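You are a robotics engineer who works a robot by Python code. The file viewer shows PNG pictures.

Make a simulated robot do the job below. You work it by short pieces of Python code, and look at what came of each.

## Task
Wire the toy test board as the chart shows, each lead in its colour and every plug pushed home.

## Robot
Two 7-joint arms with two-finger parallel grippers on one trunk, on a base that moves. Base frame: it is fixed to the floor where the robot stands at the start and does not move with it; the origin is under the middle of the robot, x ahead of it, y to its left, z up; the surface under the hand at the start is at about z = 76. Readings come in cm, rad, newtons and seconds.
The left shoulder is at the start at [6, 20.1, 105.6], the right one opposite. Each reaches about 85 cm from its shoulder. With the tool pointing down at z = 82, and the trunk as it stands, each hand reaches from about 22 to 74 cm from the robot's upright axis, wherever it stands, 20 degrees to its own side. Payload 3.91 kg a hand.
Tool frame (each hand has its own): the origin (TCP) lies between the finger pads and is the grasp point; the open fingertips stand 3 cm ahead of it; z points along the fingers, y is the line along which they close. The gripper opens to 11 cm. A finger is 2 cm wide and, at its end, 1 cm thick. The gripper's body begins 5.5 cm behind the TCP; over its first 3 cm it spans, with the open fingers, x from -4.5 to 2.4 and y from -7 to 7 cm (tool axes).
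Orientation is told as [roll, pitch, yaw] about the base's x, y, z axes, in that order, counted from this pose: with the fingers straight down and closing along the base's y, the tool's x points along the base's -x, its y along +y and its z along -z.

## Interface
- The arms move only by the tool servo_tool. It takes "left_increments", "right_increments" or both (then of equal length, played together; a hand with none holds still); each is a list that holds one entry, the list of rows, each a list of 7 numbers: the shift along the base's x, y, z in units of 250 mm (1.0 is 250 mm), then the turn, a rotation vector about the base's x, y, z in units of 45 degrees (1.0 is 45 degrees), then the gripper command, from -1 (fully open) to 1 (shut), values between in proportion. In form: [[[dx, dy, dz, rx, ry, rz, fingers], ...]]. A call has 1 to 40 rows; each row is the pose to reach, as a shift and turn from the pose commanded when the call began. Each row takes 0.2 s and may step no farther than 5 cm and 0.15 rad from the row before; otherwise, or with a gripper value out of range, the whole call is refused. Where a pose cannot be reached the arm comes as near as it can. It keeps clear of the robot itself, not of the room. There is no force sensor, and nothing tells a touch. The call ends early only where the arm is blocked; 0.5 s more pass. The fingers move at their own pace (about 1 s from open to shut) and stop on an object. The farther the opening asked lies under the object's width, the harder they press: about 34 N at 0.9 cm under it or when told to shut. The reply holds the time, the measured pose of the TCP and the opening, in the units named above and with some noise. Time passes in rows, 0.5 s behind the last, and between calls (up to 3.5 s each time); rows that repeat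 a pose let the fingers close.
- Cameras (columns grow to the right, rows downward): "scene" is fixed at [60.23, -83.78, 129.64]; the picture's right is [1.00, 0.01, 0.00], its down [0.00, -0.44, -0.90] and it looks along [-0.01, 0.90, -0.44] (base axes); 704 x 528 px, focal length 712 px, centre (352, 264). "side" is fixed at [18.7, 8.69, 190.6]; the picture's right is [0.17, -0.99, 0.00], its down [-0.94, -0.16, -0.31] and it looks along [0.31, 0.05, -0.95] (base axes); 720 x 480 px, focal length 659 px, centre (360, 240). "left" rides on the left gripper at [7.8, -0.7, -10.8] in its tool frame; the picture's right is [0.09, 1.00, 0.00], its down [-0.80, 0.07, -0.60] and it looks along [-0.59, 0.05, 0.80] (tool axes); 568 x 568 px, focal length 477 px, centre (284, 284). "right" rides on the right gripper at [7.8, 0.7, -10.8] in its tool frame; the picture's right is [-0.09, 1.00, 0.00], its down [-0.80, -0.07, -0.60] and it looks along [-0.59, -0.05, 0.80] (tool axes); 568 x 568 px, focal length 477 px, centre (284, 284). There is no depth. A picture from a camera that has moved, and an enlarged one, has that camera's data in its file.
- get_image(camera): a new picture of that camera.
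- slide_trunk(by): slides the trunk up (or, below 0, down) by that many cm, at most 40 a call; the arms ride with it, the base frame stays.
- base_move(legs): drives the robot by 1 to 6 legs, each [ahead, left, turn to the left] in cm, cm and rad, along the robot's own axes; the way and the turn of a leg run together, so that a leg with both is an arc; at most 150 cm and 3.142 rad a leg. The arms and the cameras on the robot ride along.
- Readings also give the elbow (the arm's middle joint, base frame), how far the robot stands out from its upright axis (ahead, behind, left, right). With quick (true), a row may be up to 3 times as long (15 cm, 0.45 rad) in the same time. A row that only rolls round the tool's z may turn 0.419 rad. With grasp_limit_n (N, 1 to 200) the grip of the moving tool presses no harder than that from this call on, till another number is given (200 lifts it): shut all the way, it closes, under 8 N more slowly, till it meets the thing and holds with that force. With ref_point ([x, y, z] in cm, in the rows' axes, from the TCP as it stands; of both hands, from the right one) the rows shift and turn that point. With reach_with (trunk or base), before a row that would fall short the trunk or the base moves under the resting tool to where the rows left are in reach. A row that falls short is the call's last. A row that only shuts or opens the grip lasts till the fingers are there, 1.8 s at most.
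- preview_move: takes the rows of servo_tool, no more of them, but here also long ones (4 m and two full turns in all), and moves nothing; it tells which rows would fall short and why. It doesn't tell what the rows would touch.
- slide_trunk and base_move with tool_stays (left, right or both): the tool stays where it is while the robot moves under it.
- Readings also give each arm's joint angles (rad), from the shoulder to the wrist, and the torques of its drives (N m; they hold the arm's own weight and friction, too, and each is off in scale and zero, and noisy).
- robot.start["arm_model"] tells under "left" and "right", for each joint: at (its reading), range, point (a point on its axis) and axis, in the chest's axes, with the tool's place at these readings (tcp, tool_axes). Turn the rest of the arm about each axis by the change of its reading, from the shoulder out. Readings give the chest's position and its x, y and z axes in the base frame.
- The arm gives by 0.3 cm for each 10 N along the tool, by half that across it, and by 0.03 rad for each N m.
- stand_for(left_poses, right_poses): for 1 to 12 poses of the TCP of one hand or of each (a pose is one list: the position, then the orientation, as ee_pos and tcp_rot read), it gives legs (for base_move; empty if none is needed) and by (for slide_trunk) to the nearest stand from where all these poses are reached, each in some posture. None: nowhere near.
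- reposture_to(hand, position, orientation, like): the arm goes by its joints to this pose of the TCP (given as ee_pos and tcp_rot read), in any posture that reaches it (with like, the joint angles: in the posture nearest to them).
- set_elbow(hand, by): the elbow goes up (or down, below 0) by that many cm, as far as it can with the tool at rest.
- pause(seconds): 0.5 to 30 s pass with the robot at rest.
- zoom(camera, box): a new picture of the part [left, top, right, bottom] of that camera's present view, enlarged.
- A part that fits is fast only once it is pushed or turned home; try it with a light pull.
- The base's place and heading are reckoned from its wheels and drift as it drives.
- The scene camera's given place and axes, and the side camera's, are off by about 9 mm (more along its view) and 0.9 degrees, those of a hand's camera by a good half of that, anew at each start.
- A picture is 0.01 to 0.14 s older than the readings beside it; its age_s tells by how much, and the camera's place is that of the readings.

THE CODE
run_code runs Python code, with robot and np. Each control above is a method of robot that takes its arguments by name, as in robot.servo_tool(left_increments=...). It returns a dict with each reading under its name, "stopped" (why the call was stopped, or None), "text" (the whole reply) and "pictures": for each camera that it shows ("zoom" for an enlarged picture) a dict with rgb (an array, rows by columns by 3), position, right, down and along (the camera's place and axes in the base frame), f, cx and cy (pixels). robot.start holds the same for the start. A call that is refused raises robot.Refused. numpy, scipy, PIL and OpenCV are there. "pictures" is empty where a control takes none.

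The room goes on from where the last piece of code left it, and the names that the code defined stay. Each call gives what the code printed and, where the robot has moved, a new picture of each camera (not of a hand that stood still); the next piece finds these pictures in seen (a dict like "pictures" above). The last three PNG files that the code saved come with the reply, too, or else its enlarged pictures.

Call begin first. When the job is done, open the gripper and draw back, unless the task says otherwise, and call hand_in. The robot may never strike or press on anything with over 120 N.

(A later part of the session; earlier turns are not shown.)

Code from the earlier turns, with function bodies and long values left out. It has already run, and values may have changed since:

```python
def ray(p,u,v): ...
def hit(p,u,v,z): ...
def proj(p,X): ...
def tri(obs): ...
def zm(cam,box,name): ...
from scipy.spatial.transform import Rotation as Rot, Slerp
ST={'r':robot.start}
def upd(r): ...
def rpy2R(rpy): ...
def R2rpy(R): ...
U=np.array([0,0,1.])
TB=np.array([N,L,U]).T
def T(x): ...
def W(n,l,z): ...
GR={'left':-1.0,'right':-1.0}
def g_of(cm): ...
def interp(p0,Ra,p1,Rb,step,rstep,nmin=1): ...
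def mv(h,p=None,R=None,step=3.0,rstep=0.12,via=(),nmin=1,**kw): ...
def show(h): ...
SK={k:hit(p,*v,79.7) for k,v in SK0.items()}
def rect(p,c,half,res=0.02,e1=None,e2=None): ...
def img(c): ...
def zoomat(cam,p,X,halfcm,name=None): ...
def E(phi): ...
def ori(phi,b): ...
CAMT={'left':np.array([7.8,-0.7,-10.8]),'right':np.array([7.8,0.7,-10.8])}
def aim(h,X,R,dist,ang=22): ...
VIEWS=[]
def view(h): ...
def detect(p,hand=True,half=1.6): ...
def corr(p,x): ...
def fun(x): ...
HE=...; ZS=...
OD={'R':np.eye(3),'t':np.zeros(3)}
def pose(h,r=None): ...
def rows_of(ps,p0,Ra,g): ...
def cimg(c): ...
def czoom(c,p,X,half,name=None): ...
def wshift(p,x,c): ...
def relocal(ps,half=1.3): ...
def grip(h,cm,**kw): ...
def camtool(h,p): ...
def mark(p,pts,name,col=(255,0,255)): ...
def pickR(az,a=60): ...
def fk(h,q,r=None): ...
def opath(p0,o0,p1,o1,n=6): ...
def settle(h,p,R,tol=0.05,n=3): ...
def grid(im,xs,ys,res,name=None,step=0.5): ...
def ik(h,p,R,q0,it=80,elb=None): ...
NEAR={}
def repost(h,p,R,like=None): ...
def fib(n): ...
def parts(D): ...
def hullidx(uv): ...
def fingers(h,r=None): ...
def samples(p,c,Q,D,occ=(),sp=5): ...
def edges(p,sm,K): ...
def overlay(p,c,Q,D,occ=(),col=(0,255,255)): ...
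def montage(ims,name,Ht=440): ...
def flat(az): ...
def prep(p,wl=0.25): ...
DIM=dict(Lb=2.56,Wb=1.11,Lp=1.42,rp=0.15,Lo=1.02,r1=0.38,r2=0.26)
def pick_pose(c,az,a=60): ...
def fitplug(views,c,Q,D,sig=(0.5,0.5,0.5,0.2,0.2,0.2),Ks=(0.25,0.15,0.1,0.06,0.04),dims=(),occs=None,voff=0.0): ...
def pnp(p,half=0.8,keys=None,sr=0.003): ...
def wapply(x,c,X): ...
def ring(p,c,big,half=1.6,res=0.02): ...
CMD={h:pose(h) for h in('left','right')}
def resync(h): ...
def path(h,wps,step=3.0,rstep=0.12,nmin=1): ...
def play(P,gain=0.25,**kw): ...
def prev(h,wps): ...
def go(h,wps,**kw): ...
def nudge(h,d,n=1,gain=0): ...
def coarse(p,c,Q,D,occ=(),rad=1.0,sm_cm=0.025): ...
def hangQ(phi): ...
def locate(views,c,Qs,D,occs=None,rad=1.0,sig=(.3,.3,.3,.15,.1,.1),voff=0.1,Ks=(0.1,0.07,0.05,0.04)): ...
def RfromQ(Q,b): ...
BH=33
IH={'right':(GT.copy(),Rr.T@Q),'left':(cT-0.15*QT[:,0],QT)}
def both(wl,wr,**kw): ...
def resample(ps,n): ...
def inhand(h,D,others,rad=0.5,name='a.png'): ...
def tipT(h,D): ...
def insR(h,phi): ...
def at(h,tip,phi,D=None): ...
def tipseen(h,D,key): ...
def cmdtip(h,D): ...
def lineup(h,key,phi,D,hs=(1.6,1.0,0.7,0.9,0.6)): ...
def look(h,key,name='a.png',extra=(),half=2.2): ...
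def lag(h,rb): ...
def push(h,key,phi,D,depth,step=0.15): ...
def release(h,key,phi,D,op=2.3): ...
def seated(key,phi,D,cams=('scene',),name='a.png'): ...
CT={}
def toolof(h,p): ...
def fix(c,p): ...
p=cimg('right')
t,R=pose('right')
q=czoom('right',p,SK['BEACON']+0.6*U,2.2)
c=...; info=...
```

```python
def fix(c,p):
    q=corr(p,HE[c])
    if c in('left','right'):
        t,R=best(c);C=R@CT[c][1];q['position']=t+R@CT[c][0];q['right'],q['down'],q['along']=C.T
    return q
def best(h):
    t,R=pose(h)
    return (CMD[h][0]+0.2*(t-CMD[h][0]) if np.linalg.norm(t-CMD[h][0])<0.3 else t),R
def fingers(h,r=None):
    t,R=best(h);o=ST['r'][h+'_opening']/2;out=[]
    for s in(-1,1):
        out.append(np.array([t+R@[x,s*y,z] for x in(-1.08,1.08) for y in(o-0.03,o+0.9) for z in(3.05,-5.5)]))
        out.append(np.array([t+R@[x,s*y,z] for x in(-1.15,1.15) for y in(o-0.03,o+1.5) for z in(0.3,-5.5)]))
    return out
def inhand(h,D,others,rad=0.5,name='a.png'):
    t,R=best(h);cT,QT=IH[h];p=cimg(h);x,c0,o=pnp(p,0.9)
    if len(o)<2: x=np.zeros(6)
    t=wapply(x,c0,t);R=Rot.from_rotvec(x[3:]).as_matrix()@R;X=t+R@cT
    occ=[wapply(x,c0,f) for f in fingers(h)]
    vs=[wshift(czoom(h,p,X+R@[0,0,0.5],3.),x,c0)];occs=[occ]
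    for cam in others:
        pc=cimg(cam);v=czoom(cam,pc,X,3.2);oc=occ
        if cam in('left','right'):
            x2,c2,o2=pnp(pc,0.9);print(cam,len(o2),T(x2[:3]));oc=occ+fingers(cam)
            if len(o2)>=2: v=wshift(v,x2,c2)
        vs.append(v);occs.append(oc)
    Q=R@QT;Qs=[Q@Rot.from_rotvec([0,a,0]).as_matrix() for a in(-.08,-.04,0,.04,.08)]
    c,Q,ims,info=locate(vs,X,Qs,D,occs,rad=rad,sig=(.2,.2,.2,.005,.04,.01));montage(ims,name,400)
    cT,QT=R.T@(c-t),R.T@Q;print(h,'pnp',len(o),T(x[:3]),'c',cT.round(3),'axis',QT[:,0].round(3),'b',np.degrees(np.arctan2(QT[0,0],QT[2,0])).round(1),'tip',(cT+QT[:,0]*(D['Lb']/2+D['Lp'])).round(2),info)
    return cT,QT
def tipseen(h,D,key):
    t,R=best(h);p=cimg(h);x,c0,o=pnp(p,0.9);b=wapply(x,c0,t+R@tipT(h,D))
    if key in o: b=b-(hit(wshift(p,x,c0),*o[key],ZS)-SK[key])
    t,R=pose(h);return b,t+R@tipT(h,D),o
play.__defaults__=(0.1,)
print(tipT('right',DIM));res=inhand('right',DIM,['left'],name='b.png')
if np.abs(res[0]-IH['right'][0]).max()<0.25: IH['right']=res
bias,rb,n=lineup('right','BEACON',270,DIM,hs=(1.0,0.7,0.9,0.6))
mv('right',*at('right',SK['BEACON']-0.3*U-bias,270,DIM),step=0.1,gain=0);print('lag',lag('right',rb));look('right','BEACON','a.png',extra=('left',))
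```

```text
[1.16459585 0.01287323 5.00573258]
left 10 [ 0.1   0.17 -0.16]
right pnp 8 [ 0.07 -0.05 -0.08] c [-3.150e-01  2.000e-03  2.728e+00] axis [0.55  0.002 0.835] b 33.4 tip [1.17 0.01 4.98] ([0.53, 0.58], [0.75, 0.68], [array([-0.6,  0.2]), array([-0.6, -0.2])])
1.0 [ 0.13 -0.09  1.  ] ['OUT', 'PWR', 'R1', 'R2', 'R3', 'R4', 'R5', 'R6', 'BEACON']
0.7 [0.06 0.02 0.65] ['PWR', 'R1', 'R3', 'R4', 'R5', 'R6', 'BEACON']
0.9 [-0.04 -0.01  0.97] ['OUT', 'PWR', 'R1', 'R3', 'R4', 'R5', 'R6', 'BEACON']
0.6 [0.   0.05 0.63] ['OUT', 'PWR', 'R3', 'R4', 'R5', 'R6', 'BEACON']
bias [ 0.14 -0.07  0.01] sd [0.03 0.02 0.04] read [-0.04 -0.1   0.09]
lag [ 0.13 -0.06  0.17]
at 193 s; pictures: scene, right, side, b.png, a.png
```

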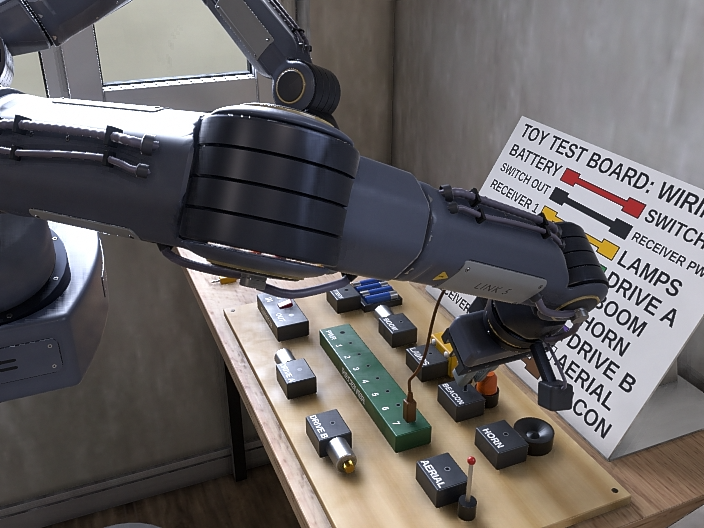

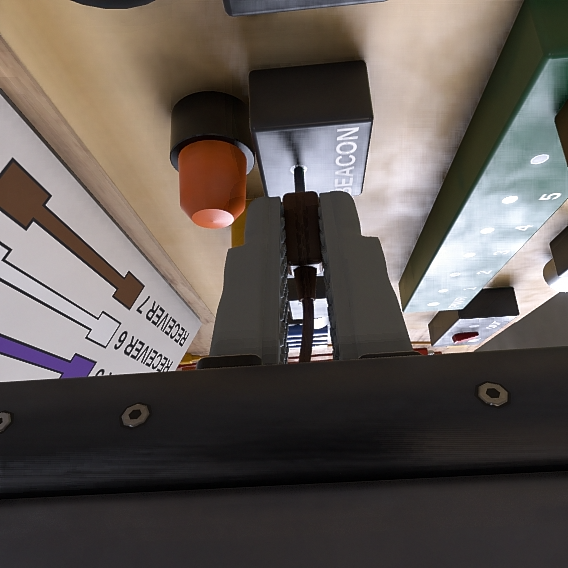

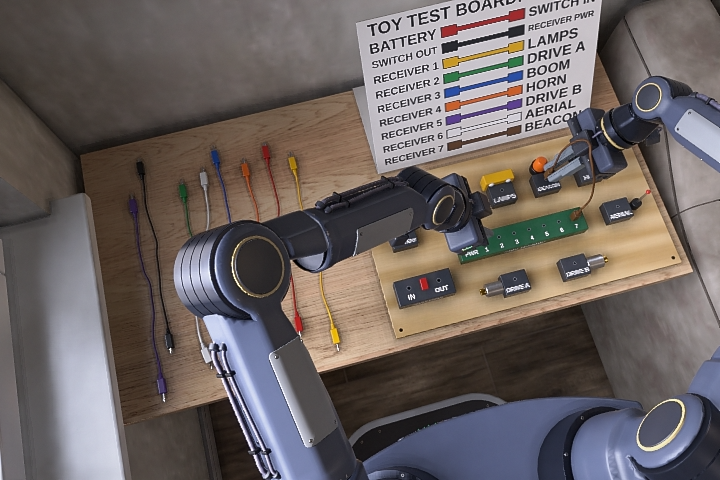

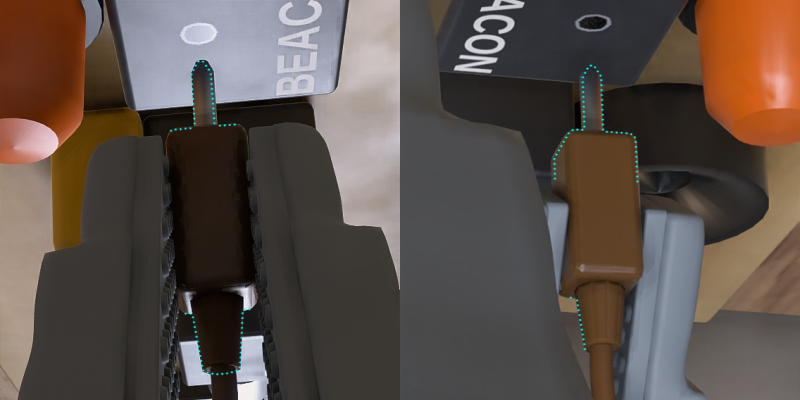

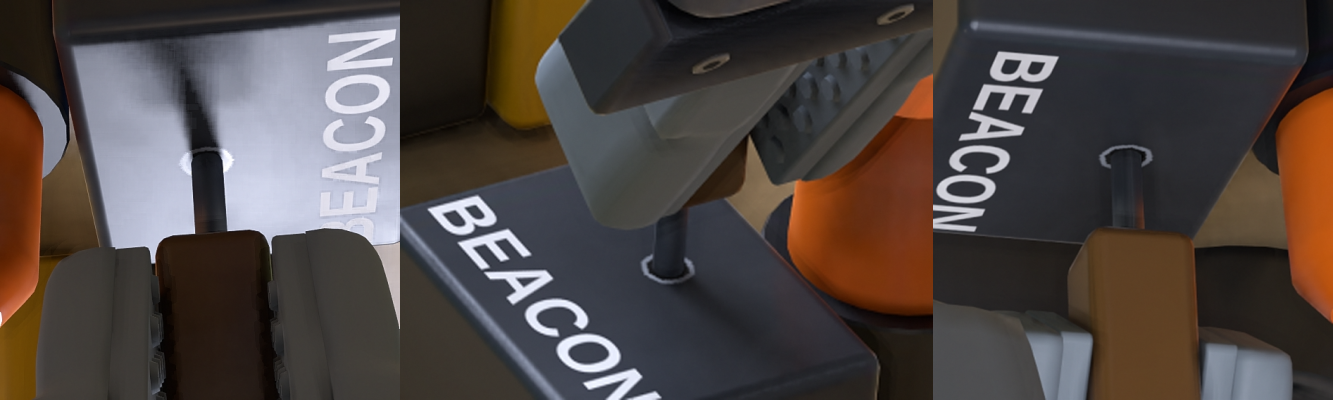

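```python
def home(h,key,phi,D,extra=0.7):
    Lp=D['Lp']
    for d in(Lp-0.5,Lp+0.1,Lp+0.4,Lp+extra):
        push(h,key,phi,D,d)
        if lag(h,rb)[2]>0.85: break
    return d-lag(h,rb)[2]
dep=home('right','BEACON',270,DIM);print('reached',dep)
look('right','BEACON','b.png',extra=('left',))
if dep>1.25:
    release('right','BEACON',270,DIM,op=1.8);seated('BEACON',270,DIM,('scene','right','left'))
```

```text
depth 0.9199999999999999 lag [0.05 0.11 0.08] seen [ 0.11 -0.1  -0.74] 7 tq [-3.16, -15.79, 3.94, -0.2, -0.09, 0.23, 0.04] 1.1
depth 1.52 lag [0.04 0.08 0.21] seen [ 0.01  0.04 -1.27] 8 tq [-3.41, -15.03, 2.94, -0.55, -0.4, 0.09, 0.1] 1.1
depth 1.8199999999999998 lag [ 0.15 -0.13  0.41] seen [ 0.03  0.02 -1.44] 8 tq [-2.97, -14.71, 2.65, -0.06, -0.46, 0.2, 0.08] 1.1
depth 2.12 lag [ 0.15 -0.14  0.7 ] seen [ 0.13 -0.13 -1.36] 7 tq [-3.12, -10.58, -0.17, -0.24, -1.32, -0.46, 0.07] 1.1
reached 1.4200000000000002
BEACON height above seat -0.02 [0.78]
BEACON height above seat -0.03 [0.87]
BEACON height above seat -0.00 [0.79]
at 201 s; pictures: scene, right, side, b.png, a.png
```

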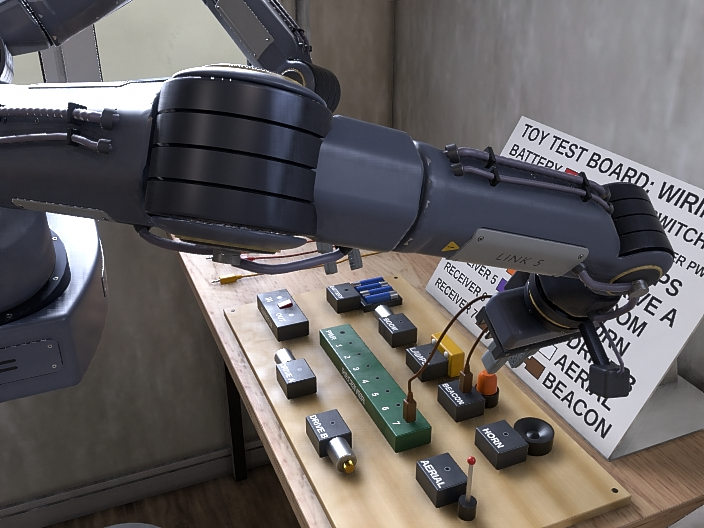

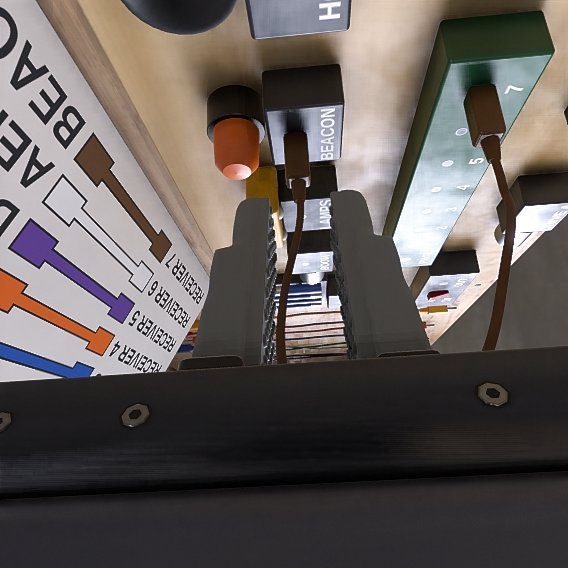

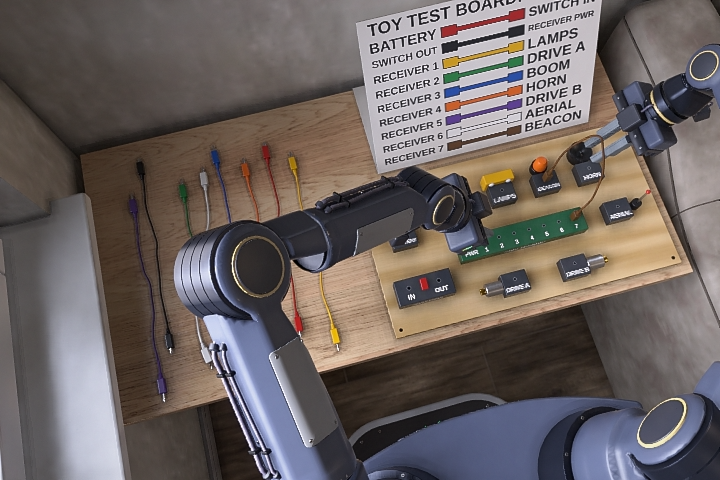

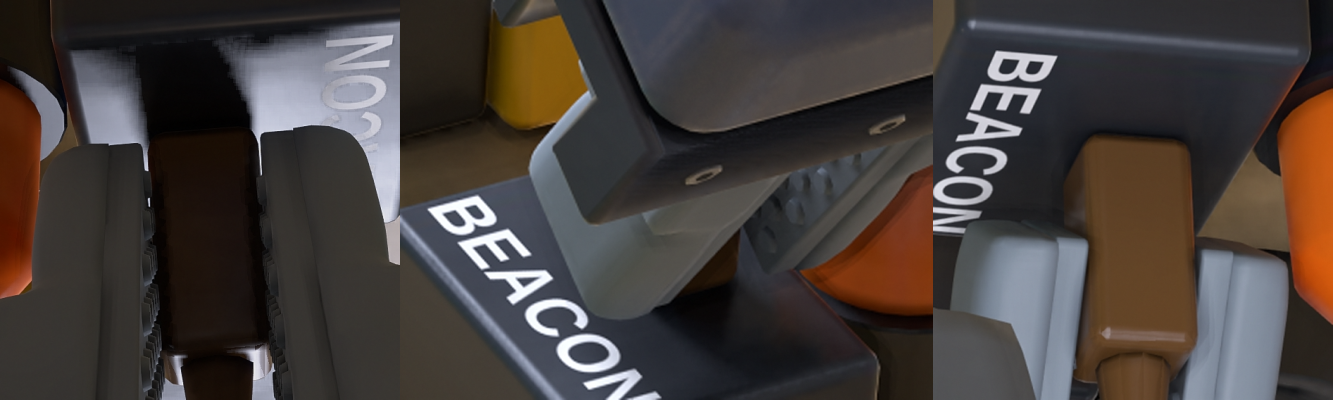

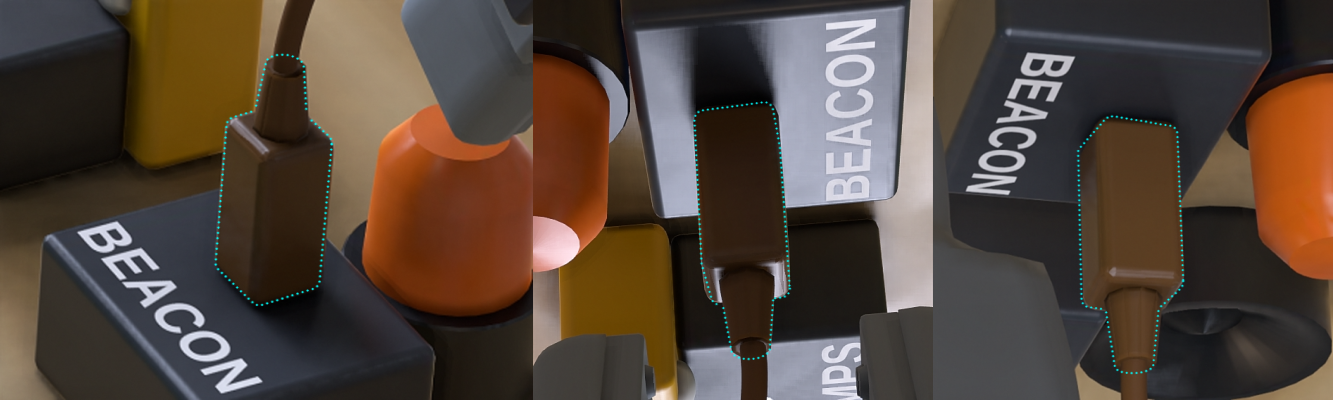

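```python
p,R=CMD['right']
go('right',[(p+W(-1,-7,4),R),(W(48,-62,108),ori(240,15))],step=1.5)
go('left',[(W(46,-12,102),ori(120,15))])
upd(robot.pause(seconds=2));show('left');show('right')
pc=cimg('scene');ps=cimg('side');va=czoom('scene',pc,W(54,-46,86),11);vb=czoom('side',ps,W(54,-46,86),11);montage([va['rgb'],vb['rgb']],'a.png',480)
```

```text
left T [ 46.14 -11.89 102.15] z [ 0.13 -0.23 -0.97] x [-0.48  0.84 -0.26] open 2.3 q [-0.168, 0.546, 0.298, 1.965, -0.539, 0.646, -0.222] elb [ 27.69  11.3  141.22]
right T [ 48.1  -62.02 107.99] z [ 0.13  0.22 -0.97] x [-0.48 -0.84 -0.26] open 1.79 q [1.257, 0.503, 0.974, 1.447, -0.503, 1.25, -1.318] elb [ 15.81 -60.6  135.48]
at 209 s; pictures: scene, right, left, side, a.png
```

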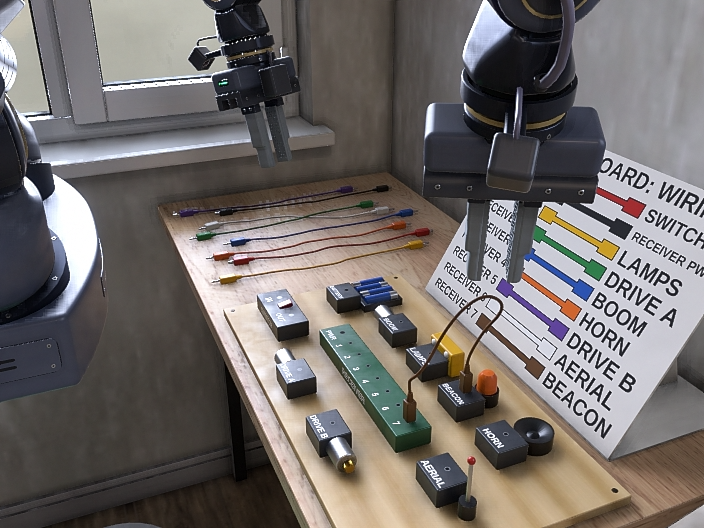

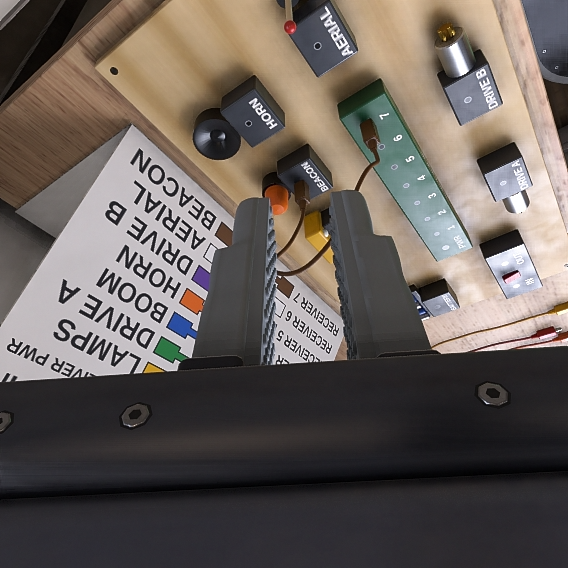

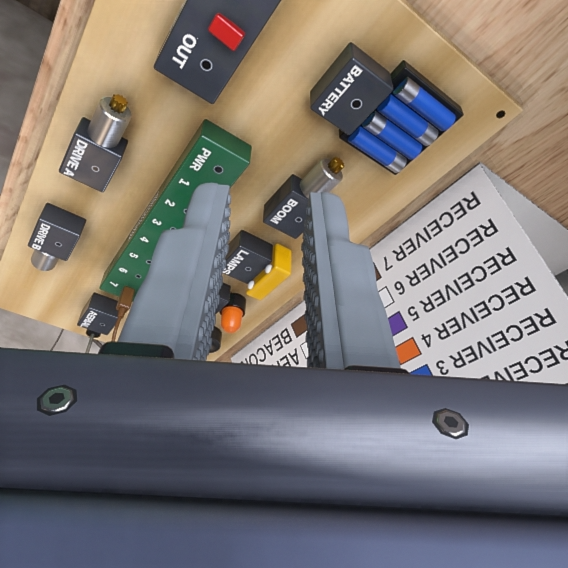

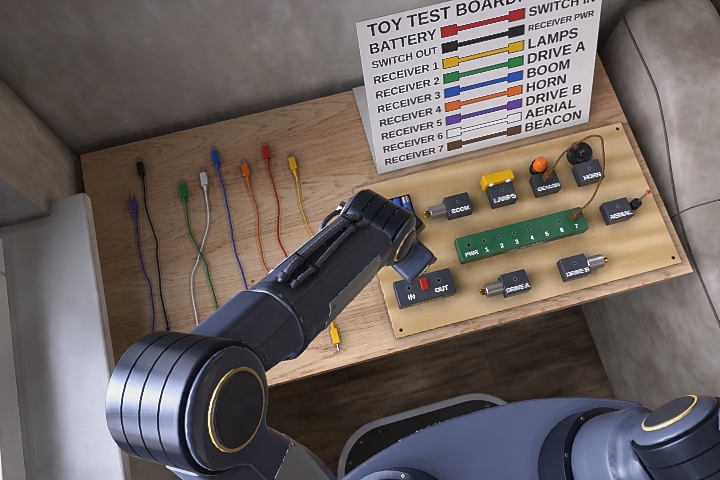

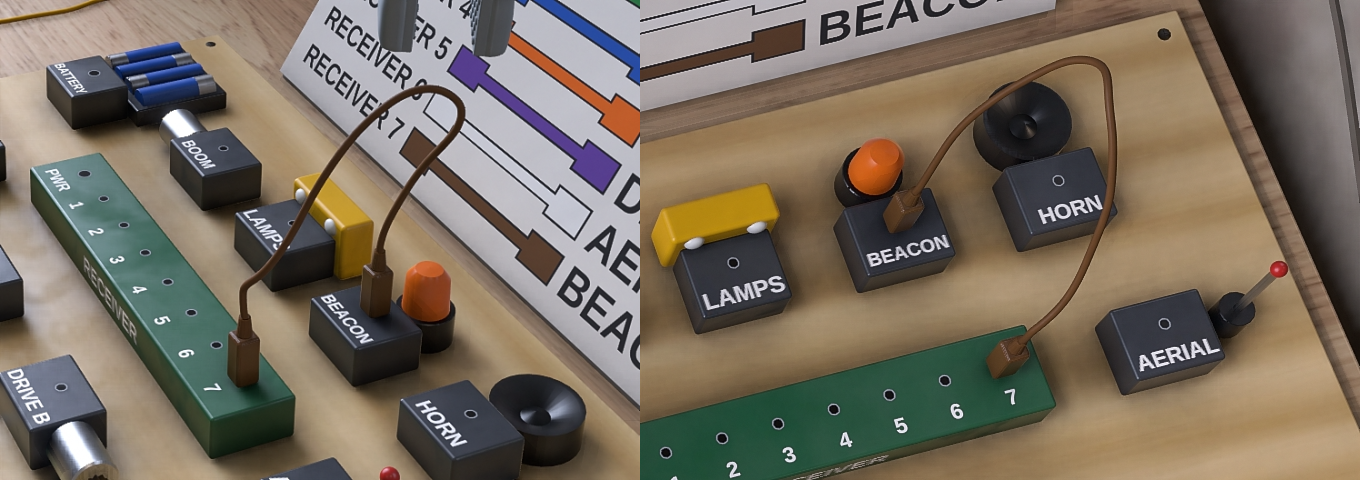

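```python
ZP=76.55
def azof(Q): d=T(Q[:,0]*100);return float(np.degrees(np.arctan2(d[1],d[0]))%360)
def seeflat(c,az,D,rad=1.0,das=(-8,-4,0,4,8)):
    p=cimg('left');q=czoom('left',p,c,3.6);c=np.r_[c[:2],ZP]
    c2,Q2,ims,info=locate([q],c,[flat(az+d) for d in das],D,[fingers('left')],rad=rad,sig=(.2,.2,.01,.002,.005,.05))
    print('plug',T(c2),round(azof(Q2),1),info[:2]);return np.r_[c2[:2],ZP],azof(Q2),ims[0]
def pick_pose(c,az,a=60):
    R=pickR(az,a);return c-0.15*E(az)-0.45*U-R@np.array([-1,0,3.]),R
def approach(col,D,o0,op=2.8):
    c,az=NEAR[col];t1,R1=pick_pose(c,az);GR['left']=g_of(op)
    p0=CMD['left'][0];pm=t1+W(2,0,0);pm[2]=98
    wps=opath(p0,o0,pm,(az,-10),4)+opath(pm,(az,-10),t1+8*U,(az,-60),4)+[(t1+3*U,R1)]
    go('left',wps,step=2.5);show('left')
    c,az,im=seeflat(c,az,D);NEAR[col]=(c,az);return im
def descend(col,D):
    c,az=NEAR[col];t1,R1=pick_pose(c,az);mv('left',t1+0.8*U,R1,step=1)
    c,az,im=seeflat(c,az,D,rad=0.4,das=(-2,0,2));NEAR[col]=(c,az);t1,R1=pick_pose(c,az);mv('left',t1,R1,step=0.4)
    IH['left']=(R1.T@(c-t1),R1.T@flat(az));return im
NEAR['yellow']=(W(40.6,-0.1,ZP),176)
im1=approach('yellow',DIM,(120,15));montage([im1],'a.png',400)
```

```text
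left T [42.75 -0.37 81.23] z [-0.87  0.06 -0.5 ] x [-0.5   0.04  0.87] open 2.74 q [0.002, 1.445, -0.052, 1.133, -0.218, 1.642, 0.202] elb [ 44.01   5.85 116.76]
plug [41.05  0.12 76.55] 179.6 ([0.72], [0.83])
at 214 s; pictures: scene, left, side, a.png
```

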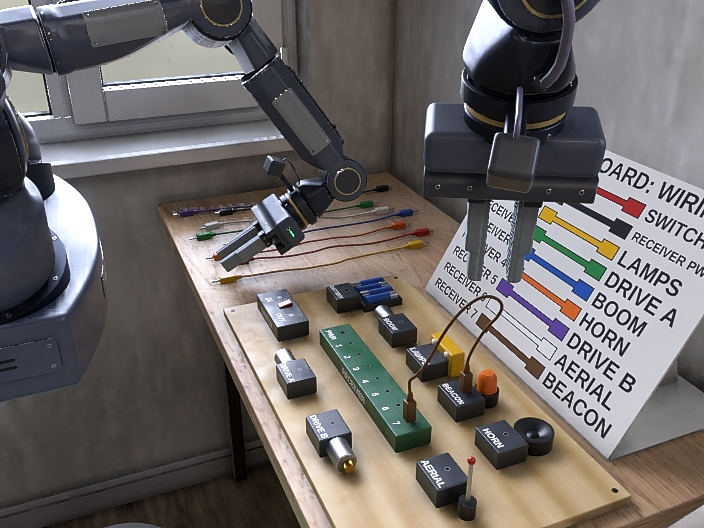

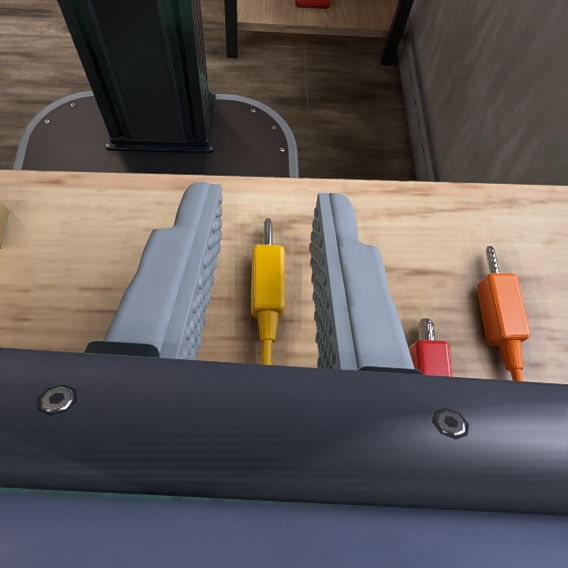

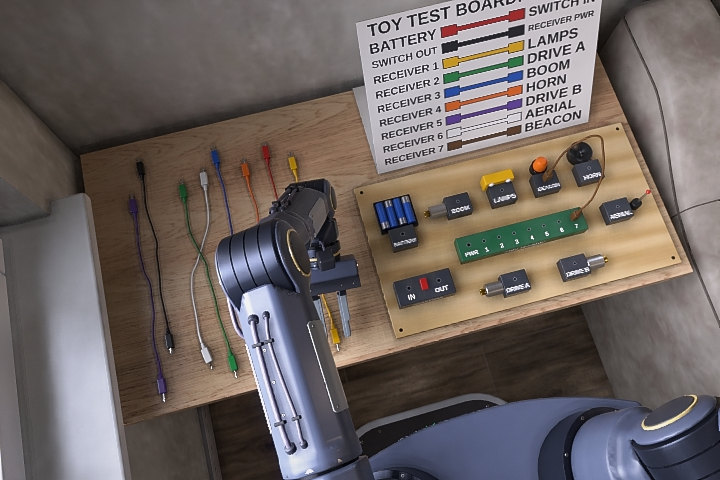

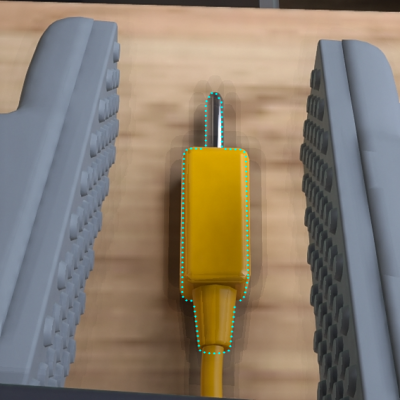

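```python
HANG=W(50,0,116)
def takeup(col,D):
    im=descend(col,D);grip('left',0);r=upd(robot.pause(seconds=0.5));print('opening',r['left_opening'])
    if not 0.95<r['left_opening']<1.25: montage([im],'a.png');raise RuntimeError('grip')
    c,az=NEAR[col];p0=CMD['left'][0];l=T(p0)[1];p1=p0+3*U;p2=W(T(p0)[0]+3,l,92);p3=W(52,l,110)
    wps=[(p1,None)]+opath(p1,(az,-60),p2,(az,-45),3)+opath(p2,(az,-45),p3,(az,-10),4)+[(W(52,l,116),None)]+opath(W(52,l,116),(az,-10),HANG,(90,-10),4)
    go('left',wps,step=1.5,rstep=0.08);upd(robot.pause(seconds=12));print('opening',ST['r']['left_opening']);return im
def findhang(D,X=None,rad=3.0):
    X=HANG+W(0.3,-5.2,-30.2) if X is None else X
    pc=cimg('scene');ps=cimg('side');vs=[czoom('scene',pc,X,6.5),czoom('side',ps,X,6.5)]
    c,Q,ims,info=locate(vs,X,[hangQ(a) for a in(240,255,270,285,300,315)],D,rad=rad)
    w=T(Q[:,2]*100);phi=np.degrees(np.arctan2(w[1],w[0]))%360;print('hanging',T(c),'phi',round(phi),'axis',T(Q[:,0]),info);return c,Q,ims
im=takeup('yellow',DIM);c,Q,ims=findhang(DIM);montage([im]+ims,'a.png',360)
```

```text
plug [40.95  0.17 76.55] 179.6 ([0.76], [0.76])
opening 1.07
opening 1.07
hanging [50.45 -5.19 85.8 ] phi 274 axis [ 0.02  0.05 -1.  ] ([0.72, 0.71], [0.82, 0.9], [array([-0.3,  0.1]), array([-0. , -0.3])])
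at 242 s; pictures: scene, left, side, a.png
```

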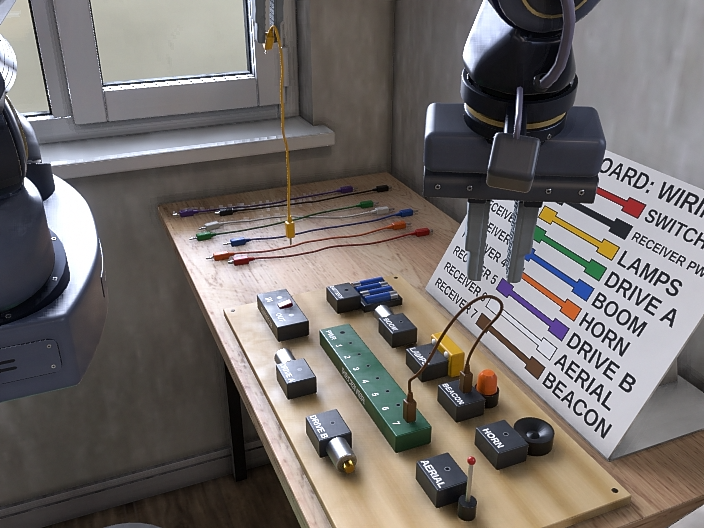

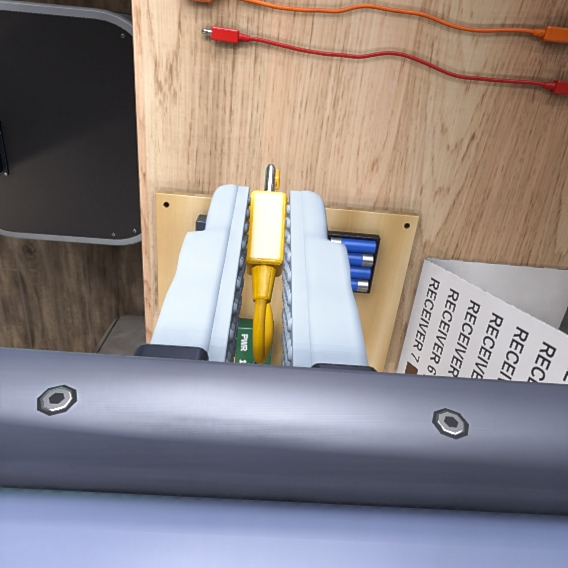

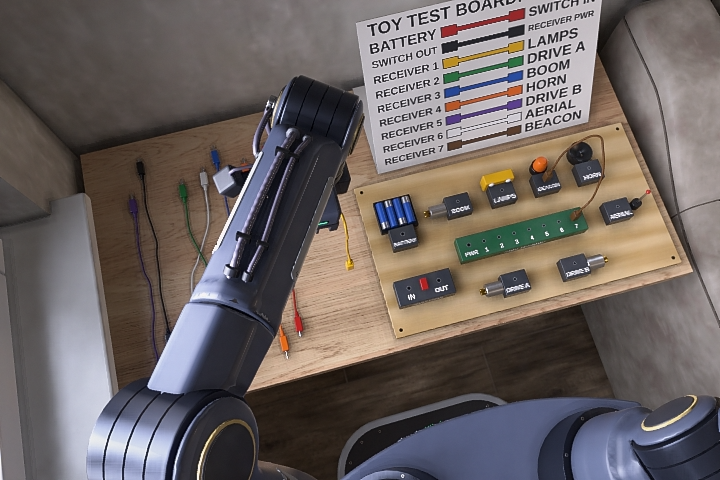

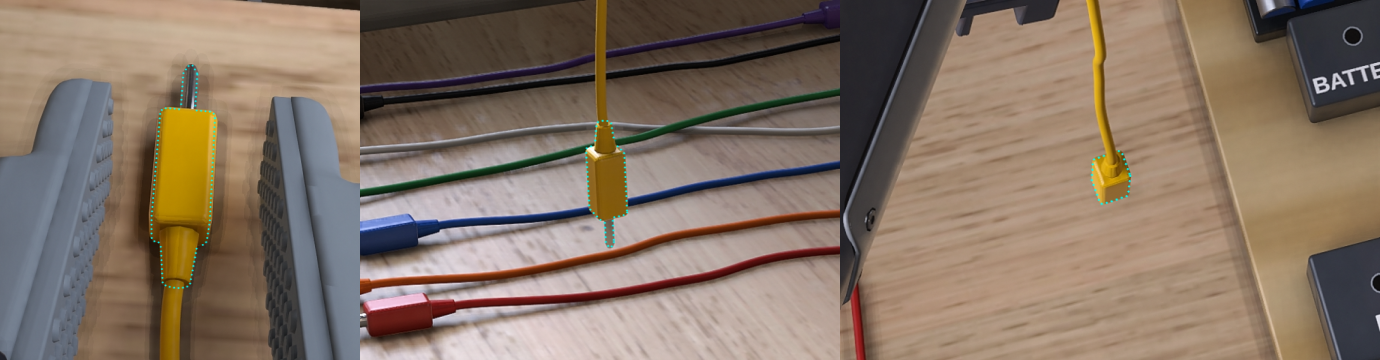

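```python
GT=np.array([-0.4,0,2.92])
def catch(c,Q,D,via=()):
    GR['right']=g_of(3.0);Rr=RfromQ(Q,BH);tg=c-Rr@GT;w=Q[:,2]
    up=tg+9*w;up[2]=max(104,CMD['right'][0][2]-4)
    go('right',list(via)+[(up,Rr),(tg+5*w+2*U,Rr),(tg+2.5*w,Rr)],step=2.5);show('right')
    p=cimg('right');qa=czoom('right',p,c,3.6);ps=cimg('side');qs=czoom('side',ps,c,4.5)
    c2,Q2,ims,info=locate([qa,qs],c,[Q],D,[fingers('right'),fingers('right')],rad=0.8,sig=(.2,.2,.2,.1,.02,.05))
    a_,d_=ray(qa,*(proj(qa,c2)-info[2][0]));ch=a_+d_*((c2-a_)@d_);print('hanging',T(ch),'shift',T(ch-c),info)
    if np.linalg.norm(ch-c)>0.6: montage(ims,'a.png');raise RuntimeError('plug not where expected')
    Rr=RfromQ(Q2,BH);tg=ch-Rr@GT;mv('right',tg,Rr,step=0.5)
    grip('right',0);r=upd(robot.pause(seconds=0.5));print('opening',r['right_opening']);IH['right']=(GT.copy(),Rr.T@Q2)
    if not 0.95<r['right_opening']<1.25: montage(ims,'a.png');raise RuntimeError('grip')
    return ims
ims=catch(c,Q,DIM);montage(ims,'b.png',360)
both([(W(51,-3,110),ori(90,0)),at('left',W(50,-10,99),90),at('left',W(51,-18,91),90)],
     [at('right',W(50,-14,88),265),at('right',W(53,-28,88),225),at('right',SK['LAMPS']+3*U,182)],step=2,rstep=0.1)
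show('left');show('right')
res=inhand('right',DIM,['scene','left'])
```

```text
right T [50.78 -9.71 88.  ] z [-0.02  0.58 -0.81] x [ 0.07 -0.81 -0.58] open 2.98 q [0.223, 1.225, 0.661, 1.658, -0.812, 0.485, -0.853] elb [ 41.38 -46.41 120.89]
hanging [50.06 -5.24 85.82] shift [-0.39 -0.06  0.02] ([0.72, 0.79], [0.59, 0.87], [array([-13.7,   4.8]), array([4. , 8.8])])
opening 1.08
left T [ 51.   -15.98  96.12] z [ 0.   -0.5  -0.87] x [ 0.    0.87 -0.5 ] open 1.07 q [0.035, 0.85, 0.386, 1.742, -0.222, 0.56, -1.171] elb [ 35.63  13.1  133.52]
right T [ 56.59 -35.95  87.54] z [ 0.55  0.02 -0.84] x [-0.84 -0.03 -0.55] open 1.07 q [-0.257, 0.913, -0.435, 1.981, -0.054, -0.29, 0.002] elb [ 36.39 -36.46 134.53]
left 8 [0.17 0.23 0.01]
right pnp 2 [ 0.15 -0.01 -0.04] c [-0.483  0.023  2.896] axis [ 0.545 -0.001  0.839] b 33.0 tip [0.99 0.02 5.16] ([0.65, 0.62, 0.68], [0.79, 0.83, 0.79], [array([0. , 0.6]), array([ 0.4, -0.1]), array([-0.7, -0.7])])
at 256 s; pictures: scene, right, left, side, b.png, a.png
```

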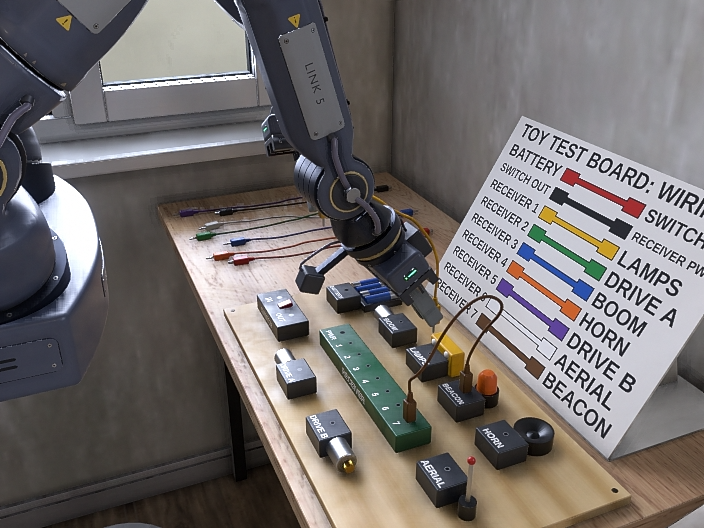

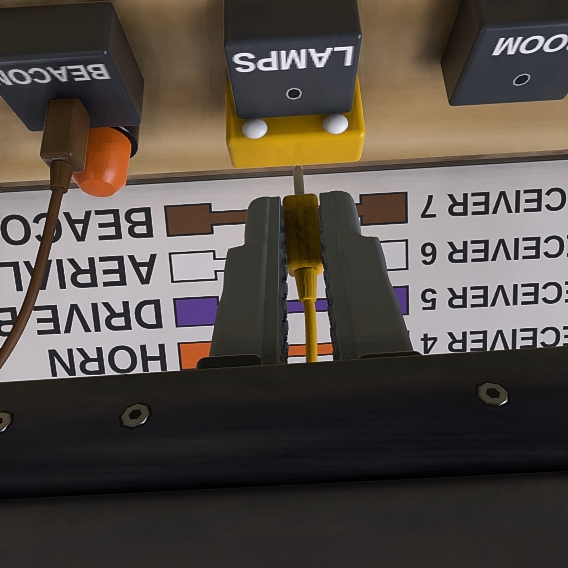

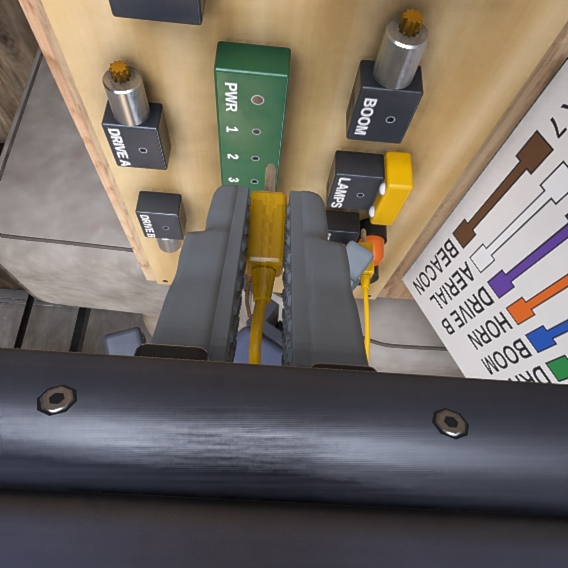

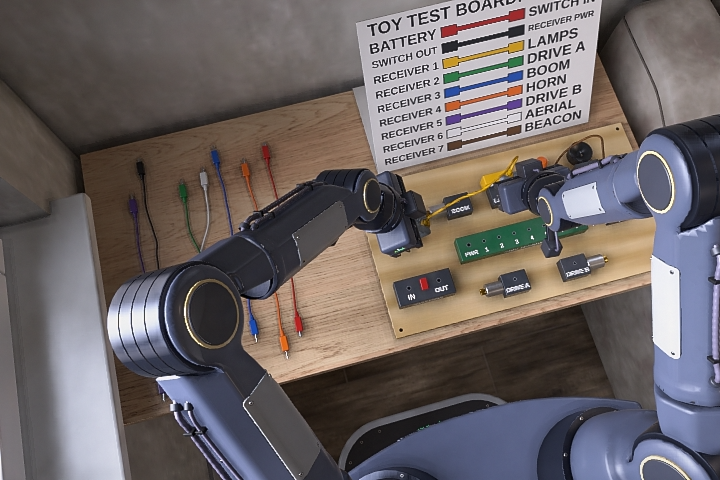

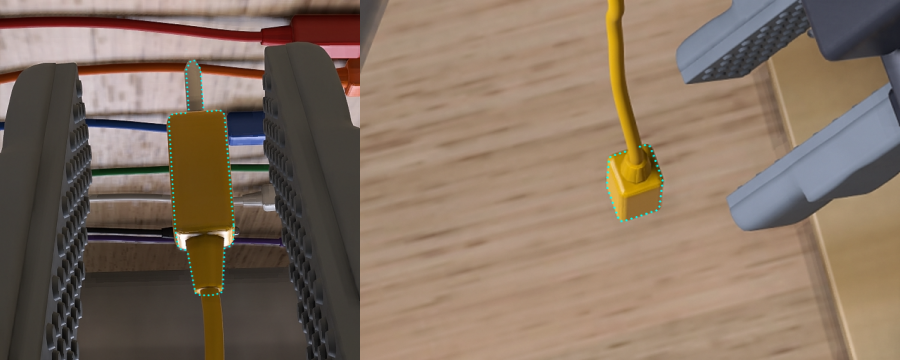

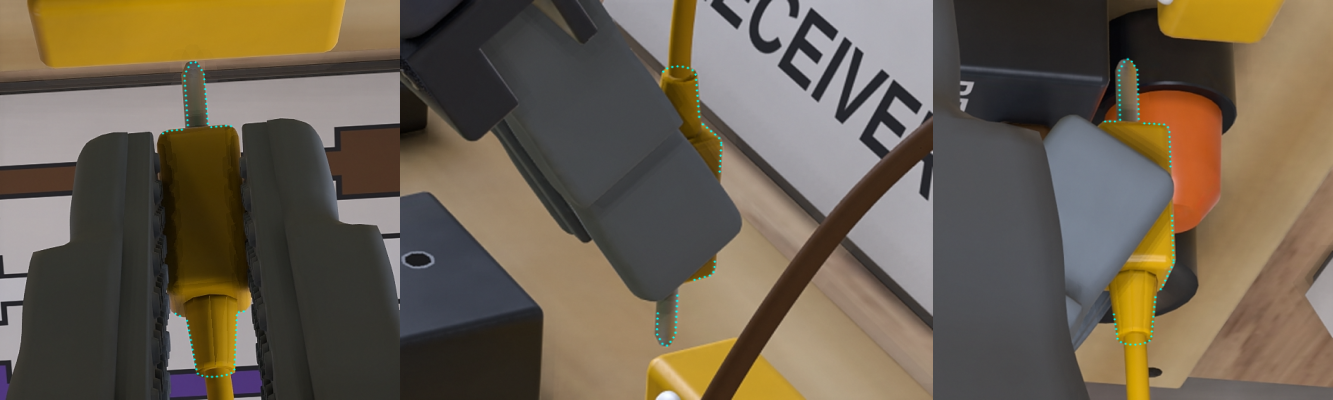

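```python
def lineup(h,key,phi,D,hs=(1.4,0.9,0.6,0.8)):
    Es=[];Rs=[];bias=np.zeros(3)
    for z in hs:
        mv(h,*at(h,SK[key]+z*U-bias,phi,D),step=1.0,gain=0);b,a,o=tipseen(h,D,key)
        if len(o)>=2 and key in o: Es.append(b-cmdtip(h,D));bias=np.mean(Es,0)
        Rs.append(a-cmdtip(h,D));print(z,T(b-SK[key]),len(o),key in o,end=' | ')
    print('bias',T(bias),'sd',np.std(Es,0).round(2) if Es else None)
    return bias,np.mean(Rs,0),len(Es)
def push(h,key,phi,D,depth,step=0.15):
    mv(h,*at(h,SK[key]-depth*U-bias,phi,D),step=step,gain=0);b,a,o=tipseen(h,D,key)
    print('depth %.2f'%depth,'lag',lag(h,rb),'seen',T(b-SK[key]),len(o));return T(b-SK[key])
def enter(h,key,phi,D,extra=()):
    global bias,rb
    bias,rb,n=lineup(h,key,phi,D)
    if n<3: look(h,key,'b.png',extra);raise RuntimeError('socket not seen well')
    push(h,key,phi,D,0.3,0.1);look(h,key,'b.png',extra)
    s=push(h,key,phi,D,0.55,0.1)
    if s[2]>-0.15 or lag(h,rb)[2]>0.45:
        mv(h,*at(h,SK[key]+0.5*U-bias,phi,D),step=0.3,gain=0);raise RuntimeError('pin did not go in')
def insert(h,key,phi,D,extra=(),op=1.8,cams=None):
    enter(h,key,phi,D,extra);dep=home(h,key,phi,D);print('reached %.2f'%dep)
    if dep<D['Lp']-0.2:
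        mv(h,*at(h,SK[key]-(dep+0.2)*U-bias,phi,D),step=0.3,gain=0);look(h,key,'c.png',extra);raise RuntimeError('not home')
    release(h,key,phi,D,op);seated(key,phi,D,cams or ('scene',h),'c.png')
IH['right']=res
insert('right','LAMPS',182,DIM,extra=('left',))
```

```text
1.4 [ 0.17 -0.03  1.34] 2 True | 0.9 [ 0.   -0.02  0.86] 2 True | 0.6 [-0.06 -0.07  0.66] 2 True | 0.8 [-0.05 -0.    0.86] 2 True | bias [ 0.14 -0.07 -0.05] sd [0.02 0.04 0.04]
depth 0.30 lag [ 0.01 -0.01 -0.06] seen [ 0.04  0.01 -0.3 ] 2
depth 0.55 lag [0.01 0.04 0.11] seen [-0.03 -0.03 -0.38] 1
depth 0.92 lag [0.09 0.07 0.1 ] seen [-0.02 -0.02 -0.75] 1
depth 1.52 lag [ 0.1  -0.02  0.31] seen [-0.06 -0.07 -1.17] 1
depth 1.82 lag [0.08 0.05 0.36] seen [-0.03 -0.03 -1.41] 1
depth 2.12 lag [0.08 0.05 0.65] seen [-0.02 -0.03 -1.4 ] 1
reached 1.47
LAMPS height above seat -0.02 [0.78]
LAMPS height above seat -0.07 [0.89]
at 270 s; pictures: scene, right, side, b.png, c.png
```

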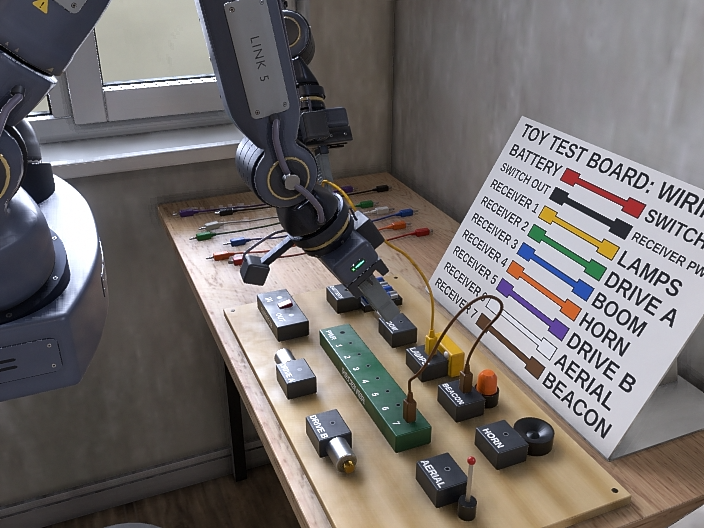

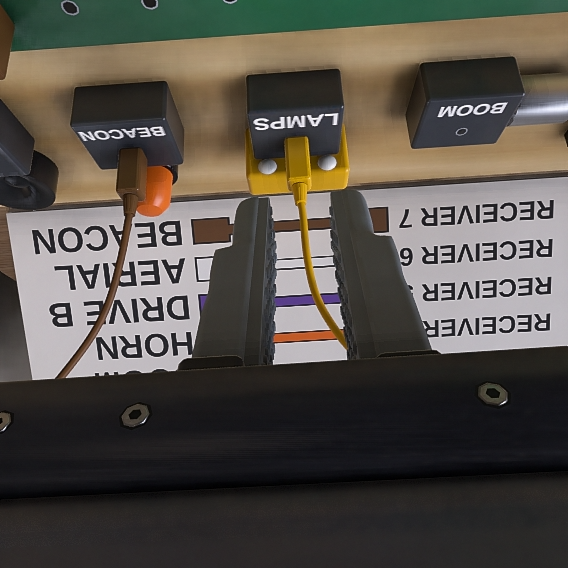

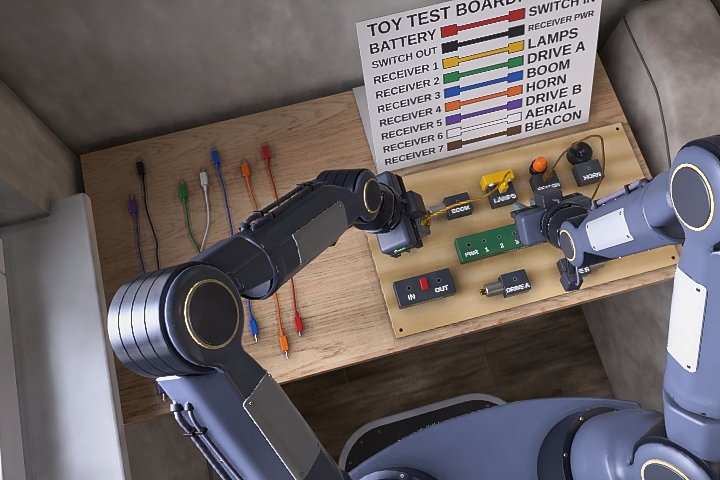

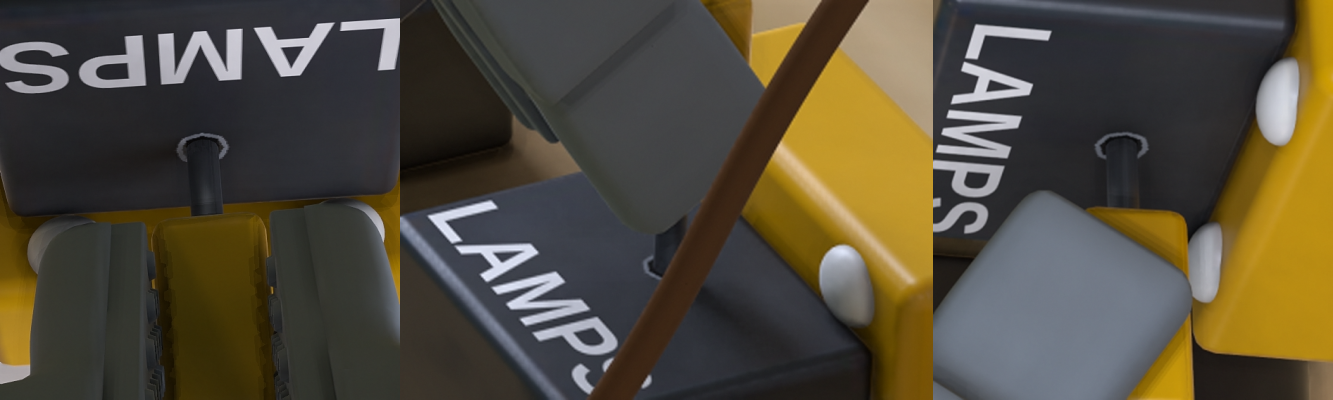

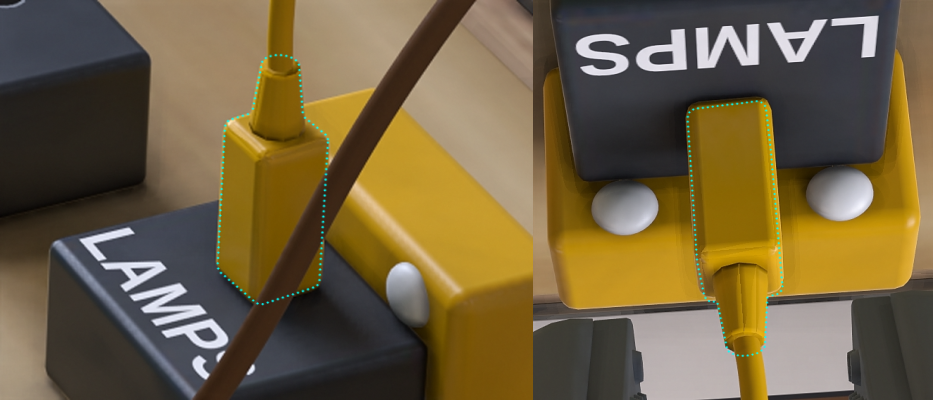

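```python
RSTBY=(W(42,-56,108),ori(215,15))
p,R=CMD['right'];go('right',[(p+W(-5,-1,10),R),(W(42,-46,106),ori(195,20)),RSTBY],step=2.5)
go('left',[at('left',W(49,-24,87),135),at('left',SK['R1']+3*U,180)],step=1.5,rstep=0.1);show('left');show('right')
res=inhand('left',DIM,['scene'])
```

```text
left T [ 48.3  -29.77  87.67] z [ 0.5  -0.   -0.86] x [-0.86  0.01 -0.5 ] open 1.07 q [-1.422, 1.499, -0.827, 1.637, 0.813, 0.309, 0.356] elb [ 15.07 -25.94 126.79]
right T [ 41.94 -56.02 108.07] z [ 0.21  0.15 -0.97] x [-0.79 -0.55 -0.26] open 1.78 q [-0.431, 0.157, -1.082, 1.869, 0.131, 0.911, -1.332] elb [ 15.46 -44.95 145.16]
left pnp 6 [ 0.09 -0.14  0.03] c [-0.617  0.114  2.89 ] axis [0.509 0.008 0.861] b 30.6 tip [0.76 0.14 5.21] ([0.69, 0.66], [0.86, 0.79], [array([0.1, 0.5]), array([-0.1,  0.4])])
at 277 s; pictures: scene, right, left, side, a.png
```

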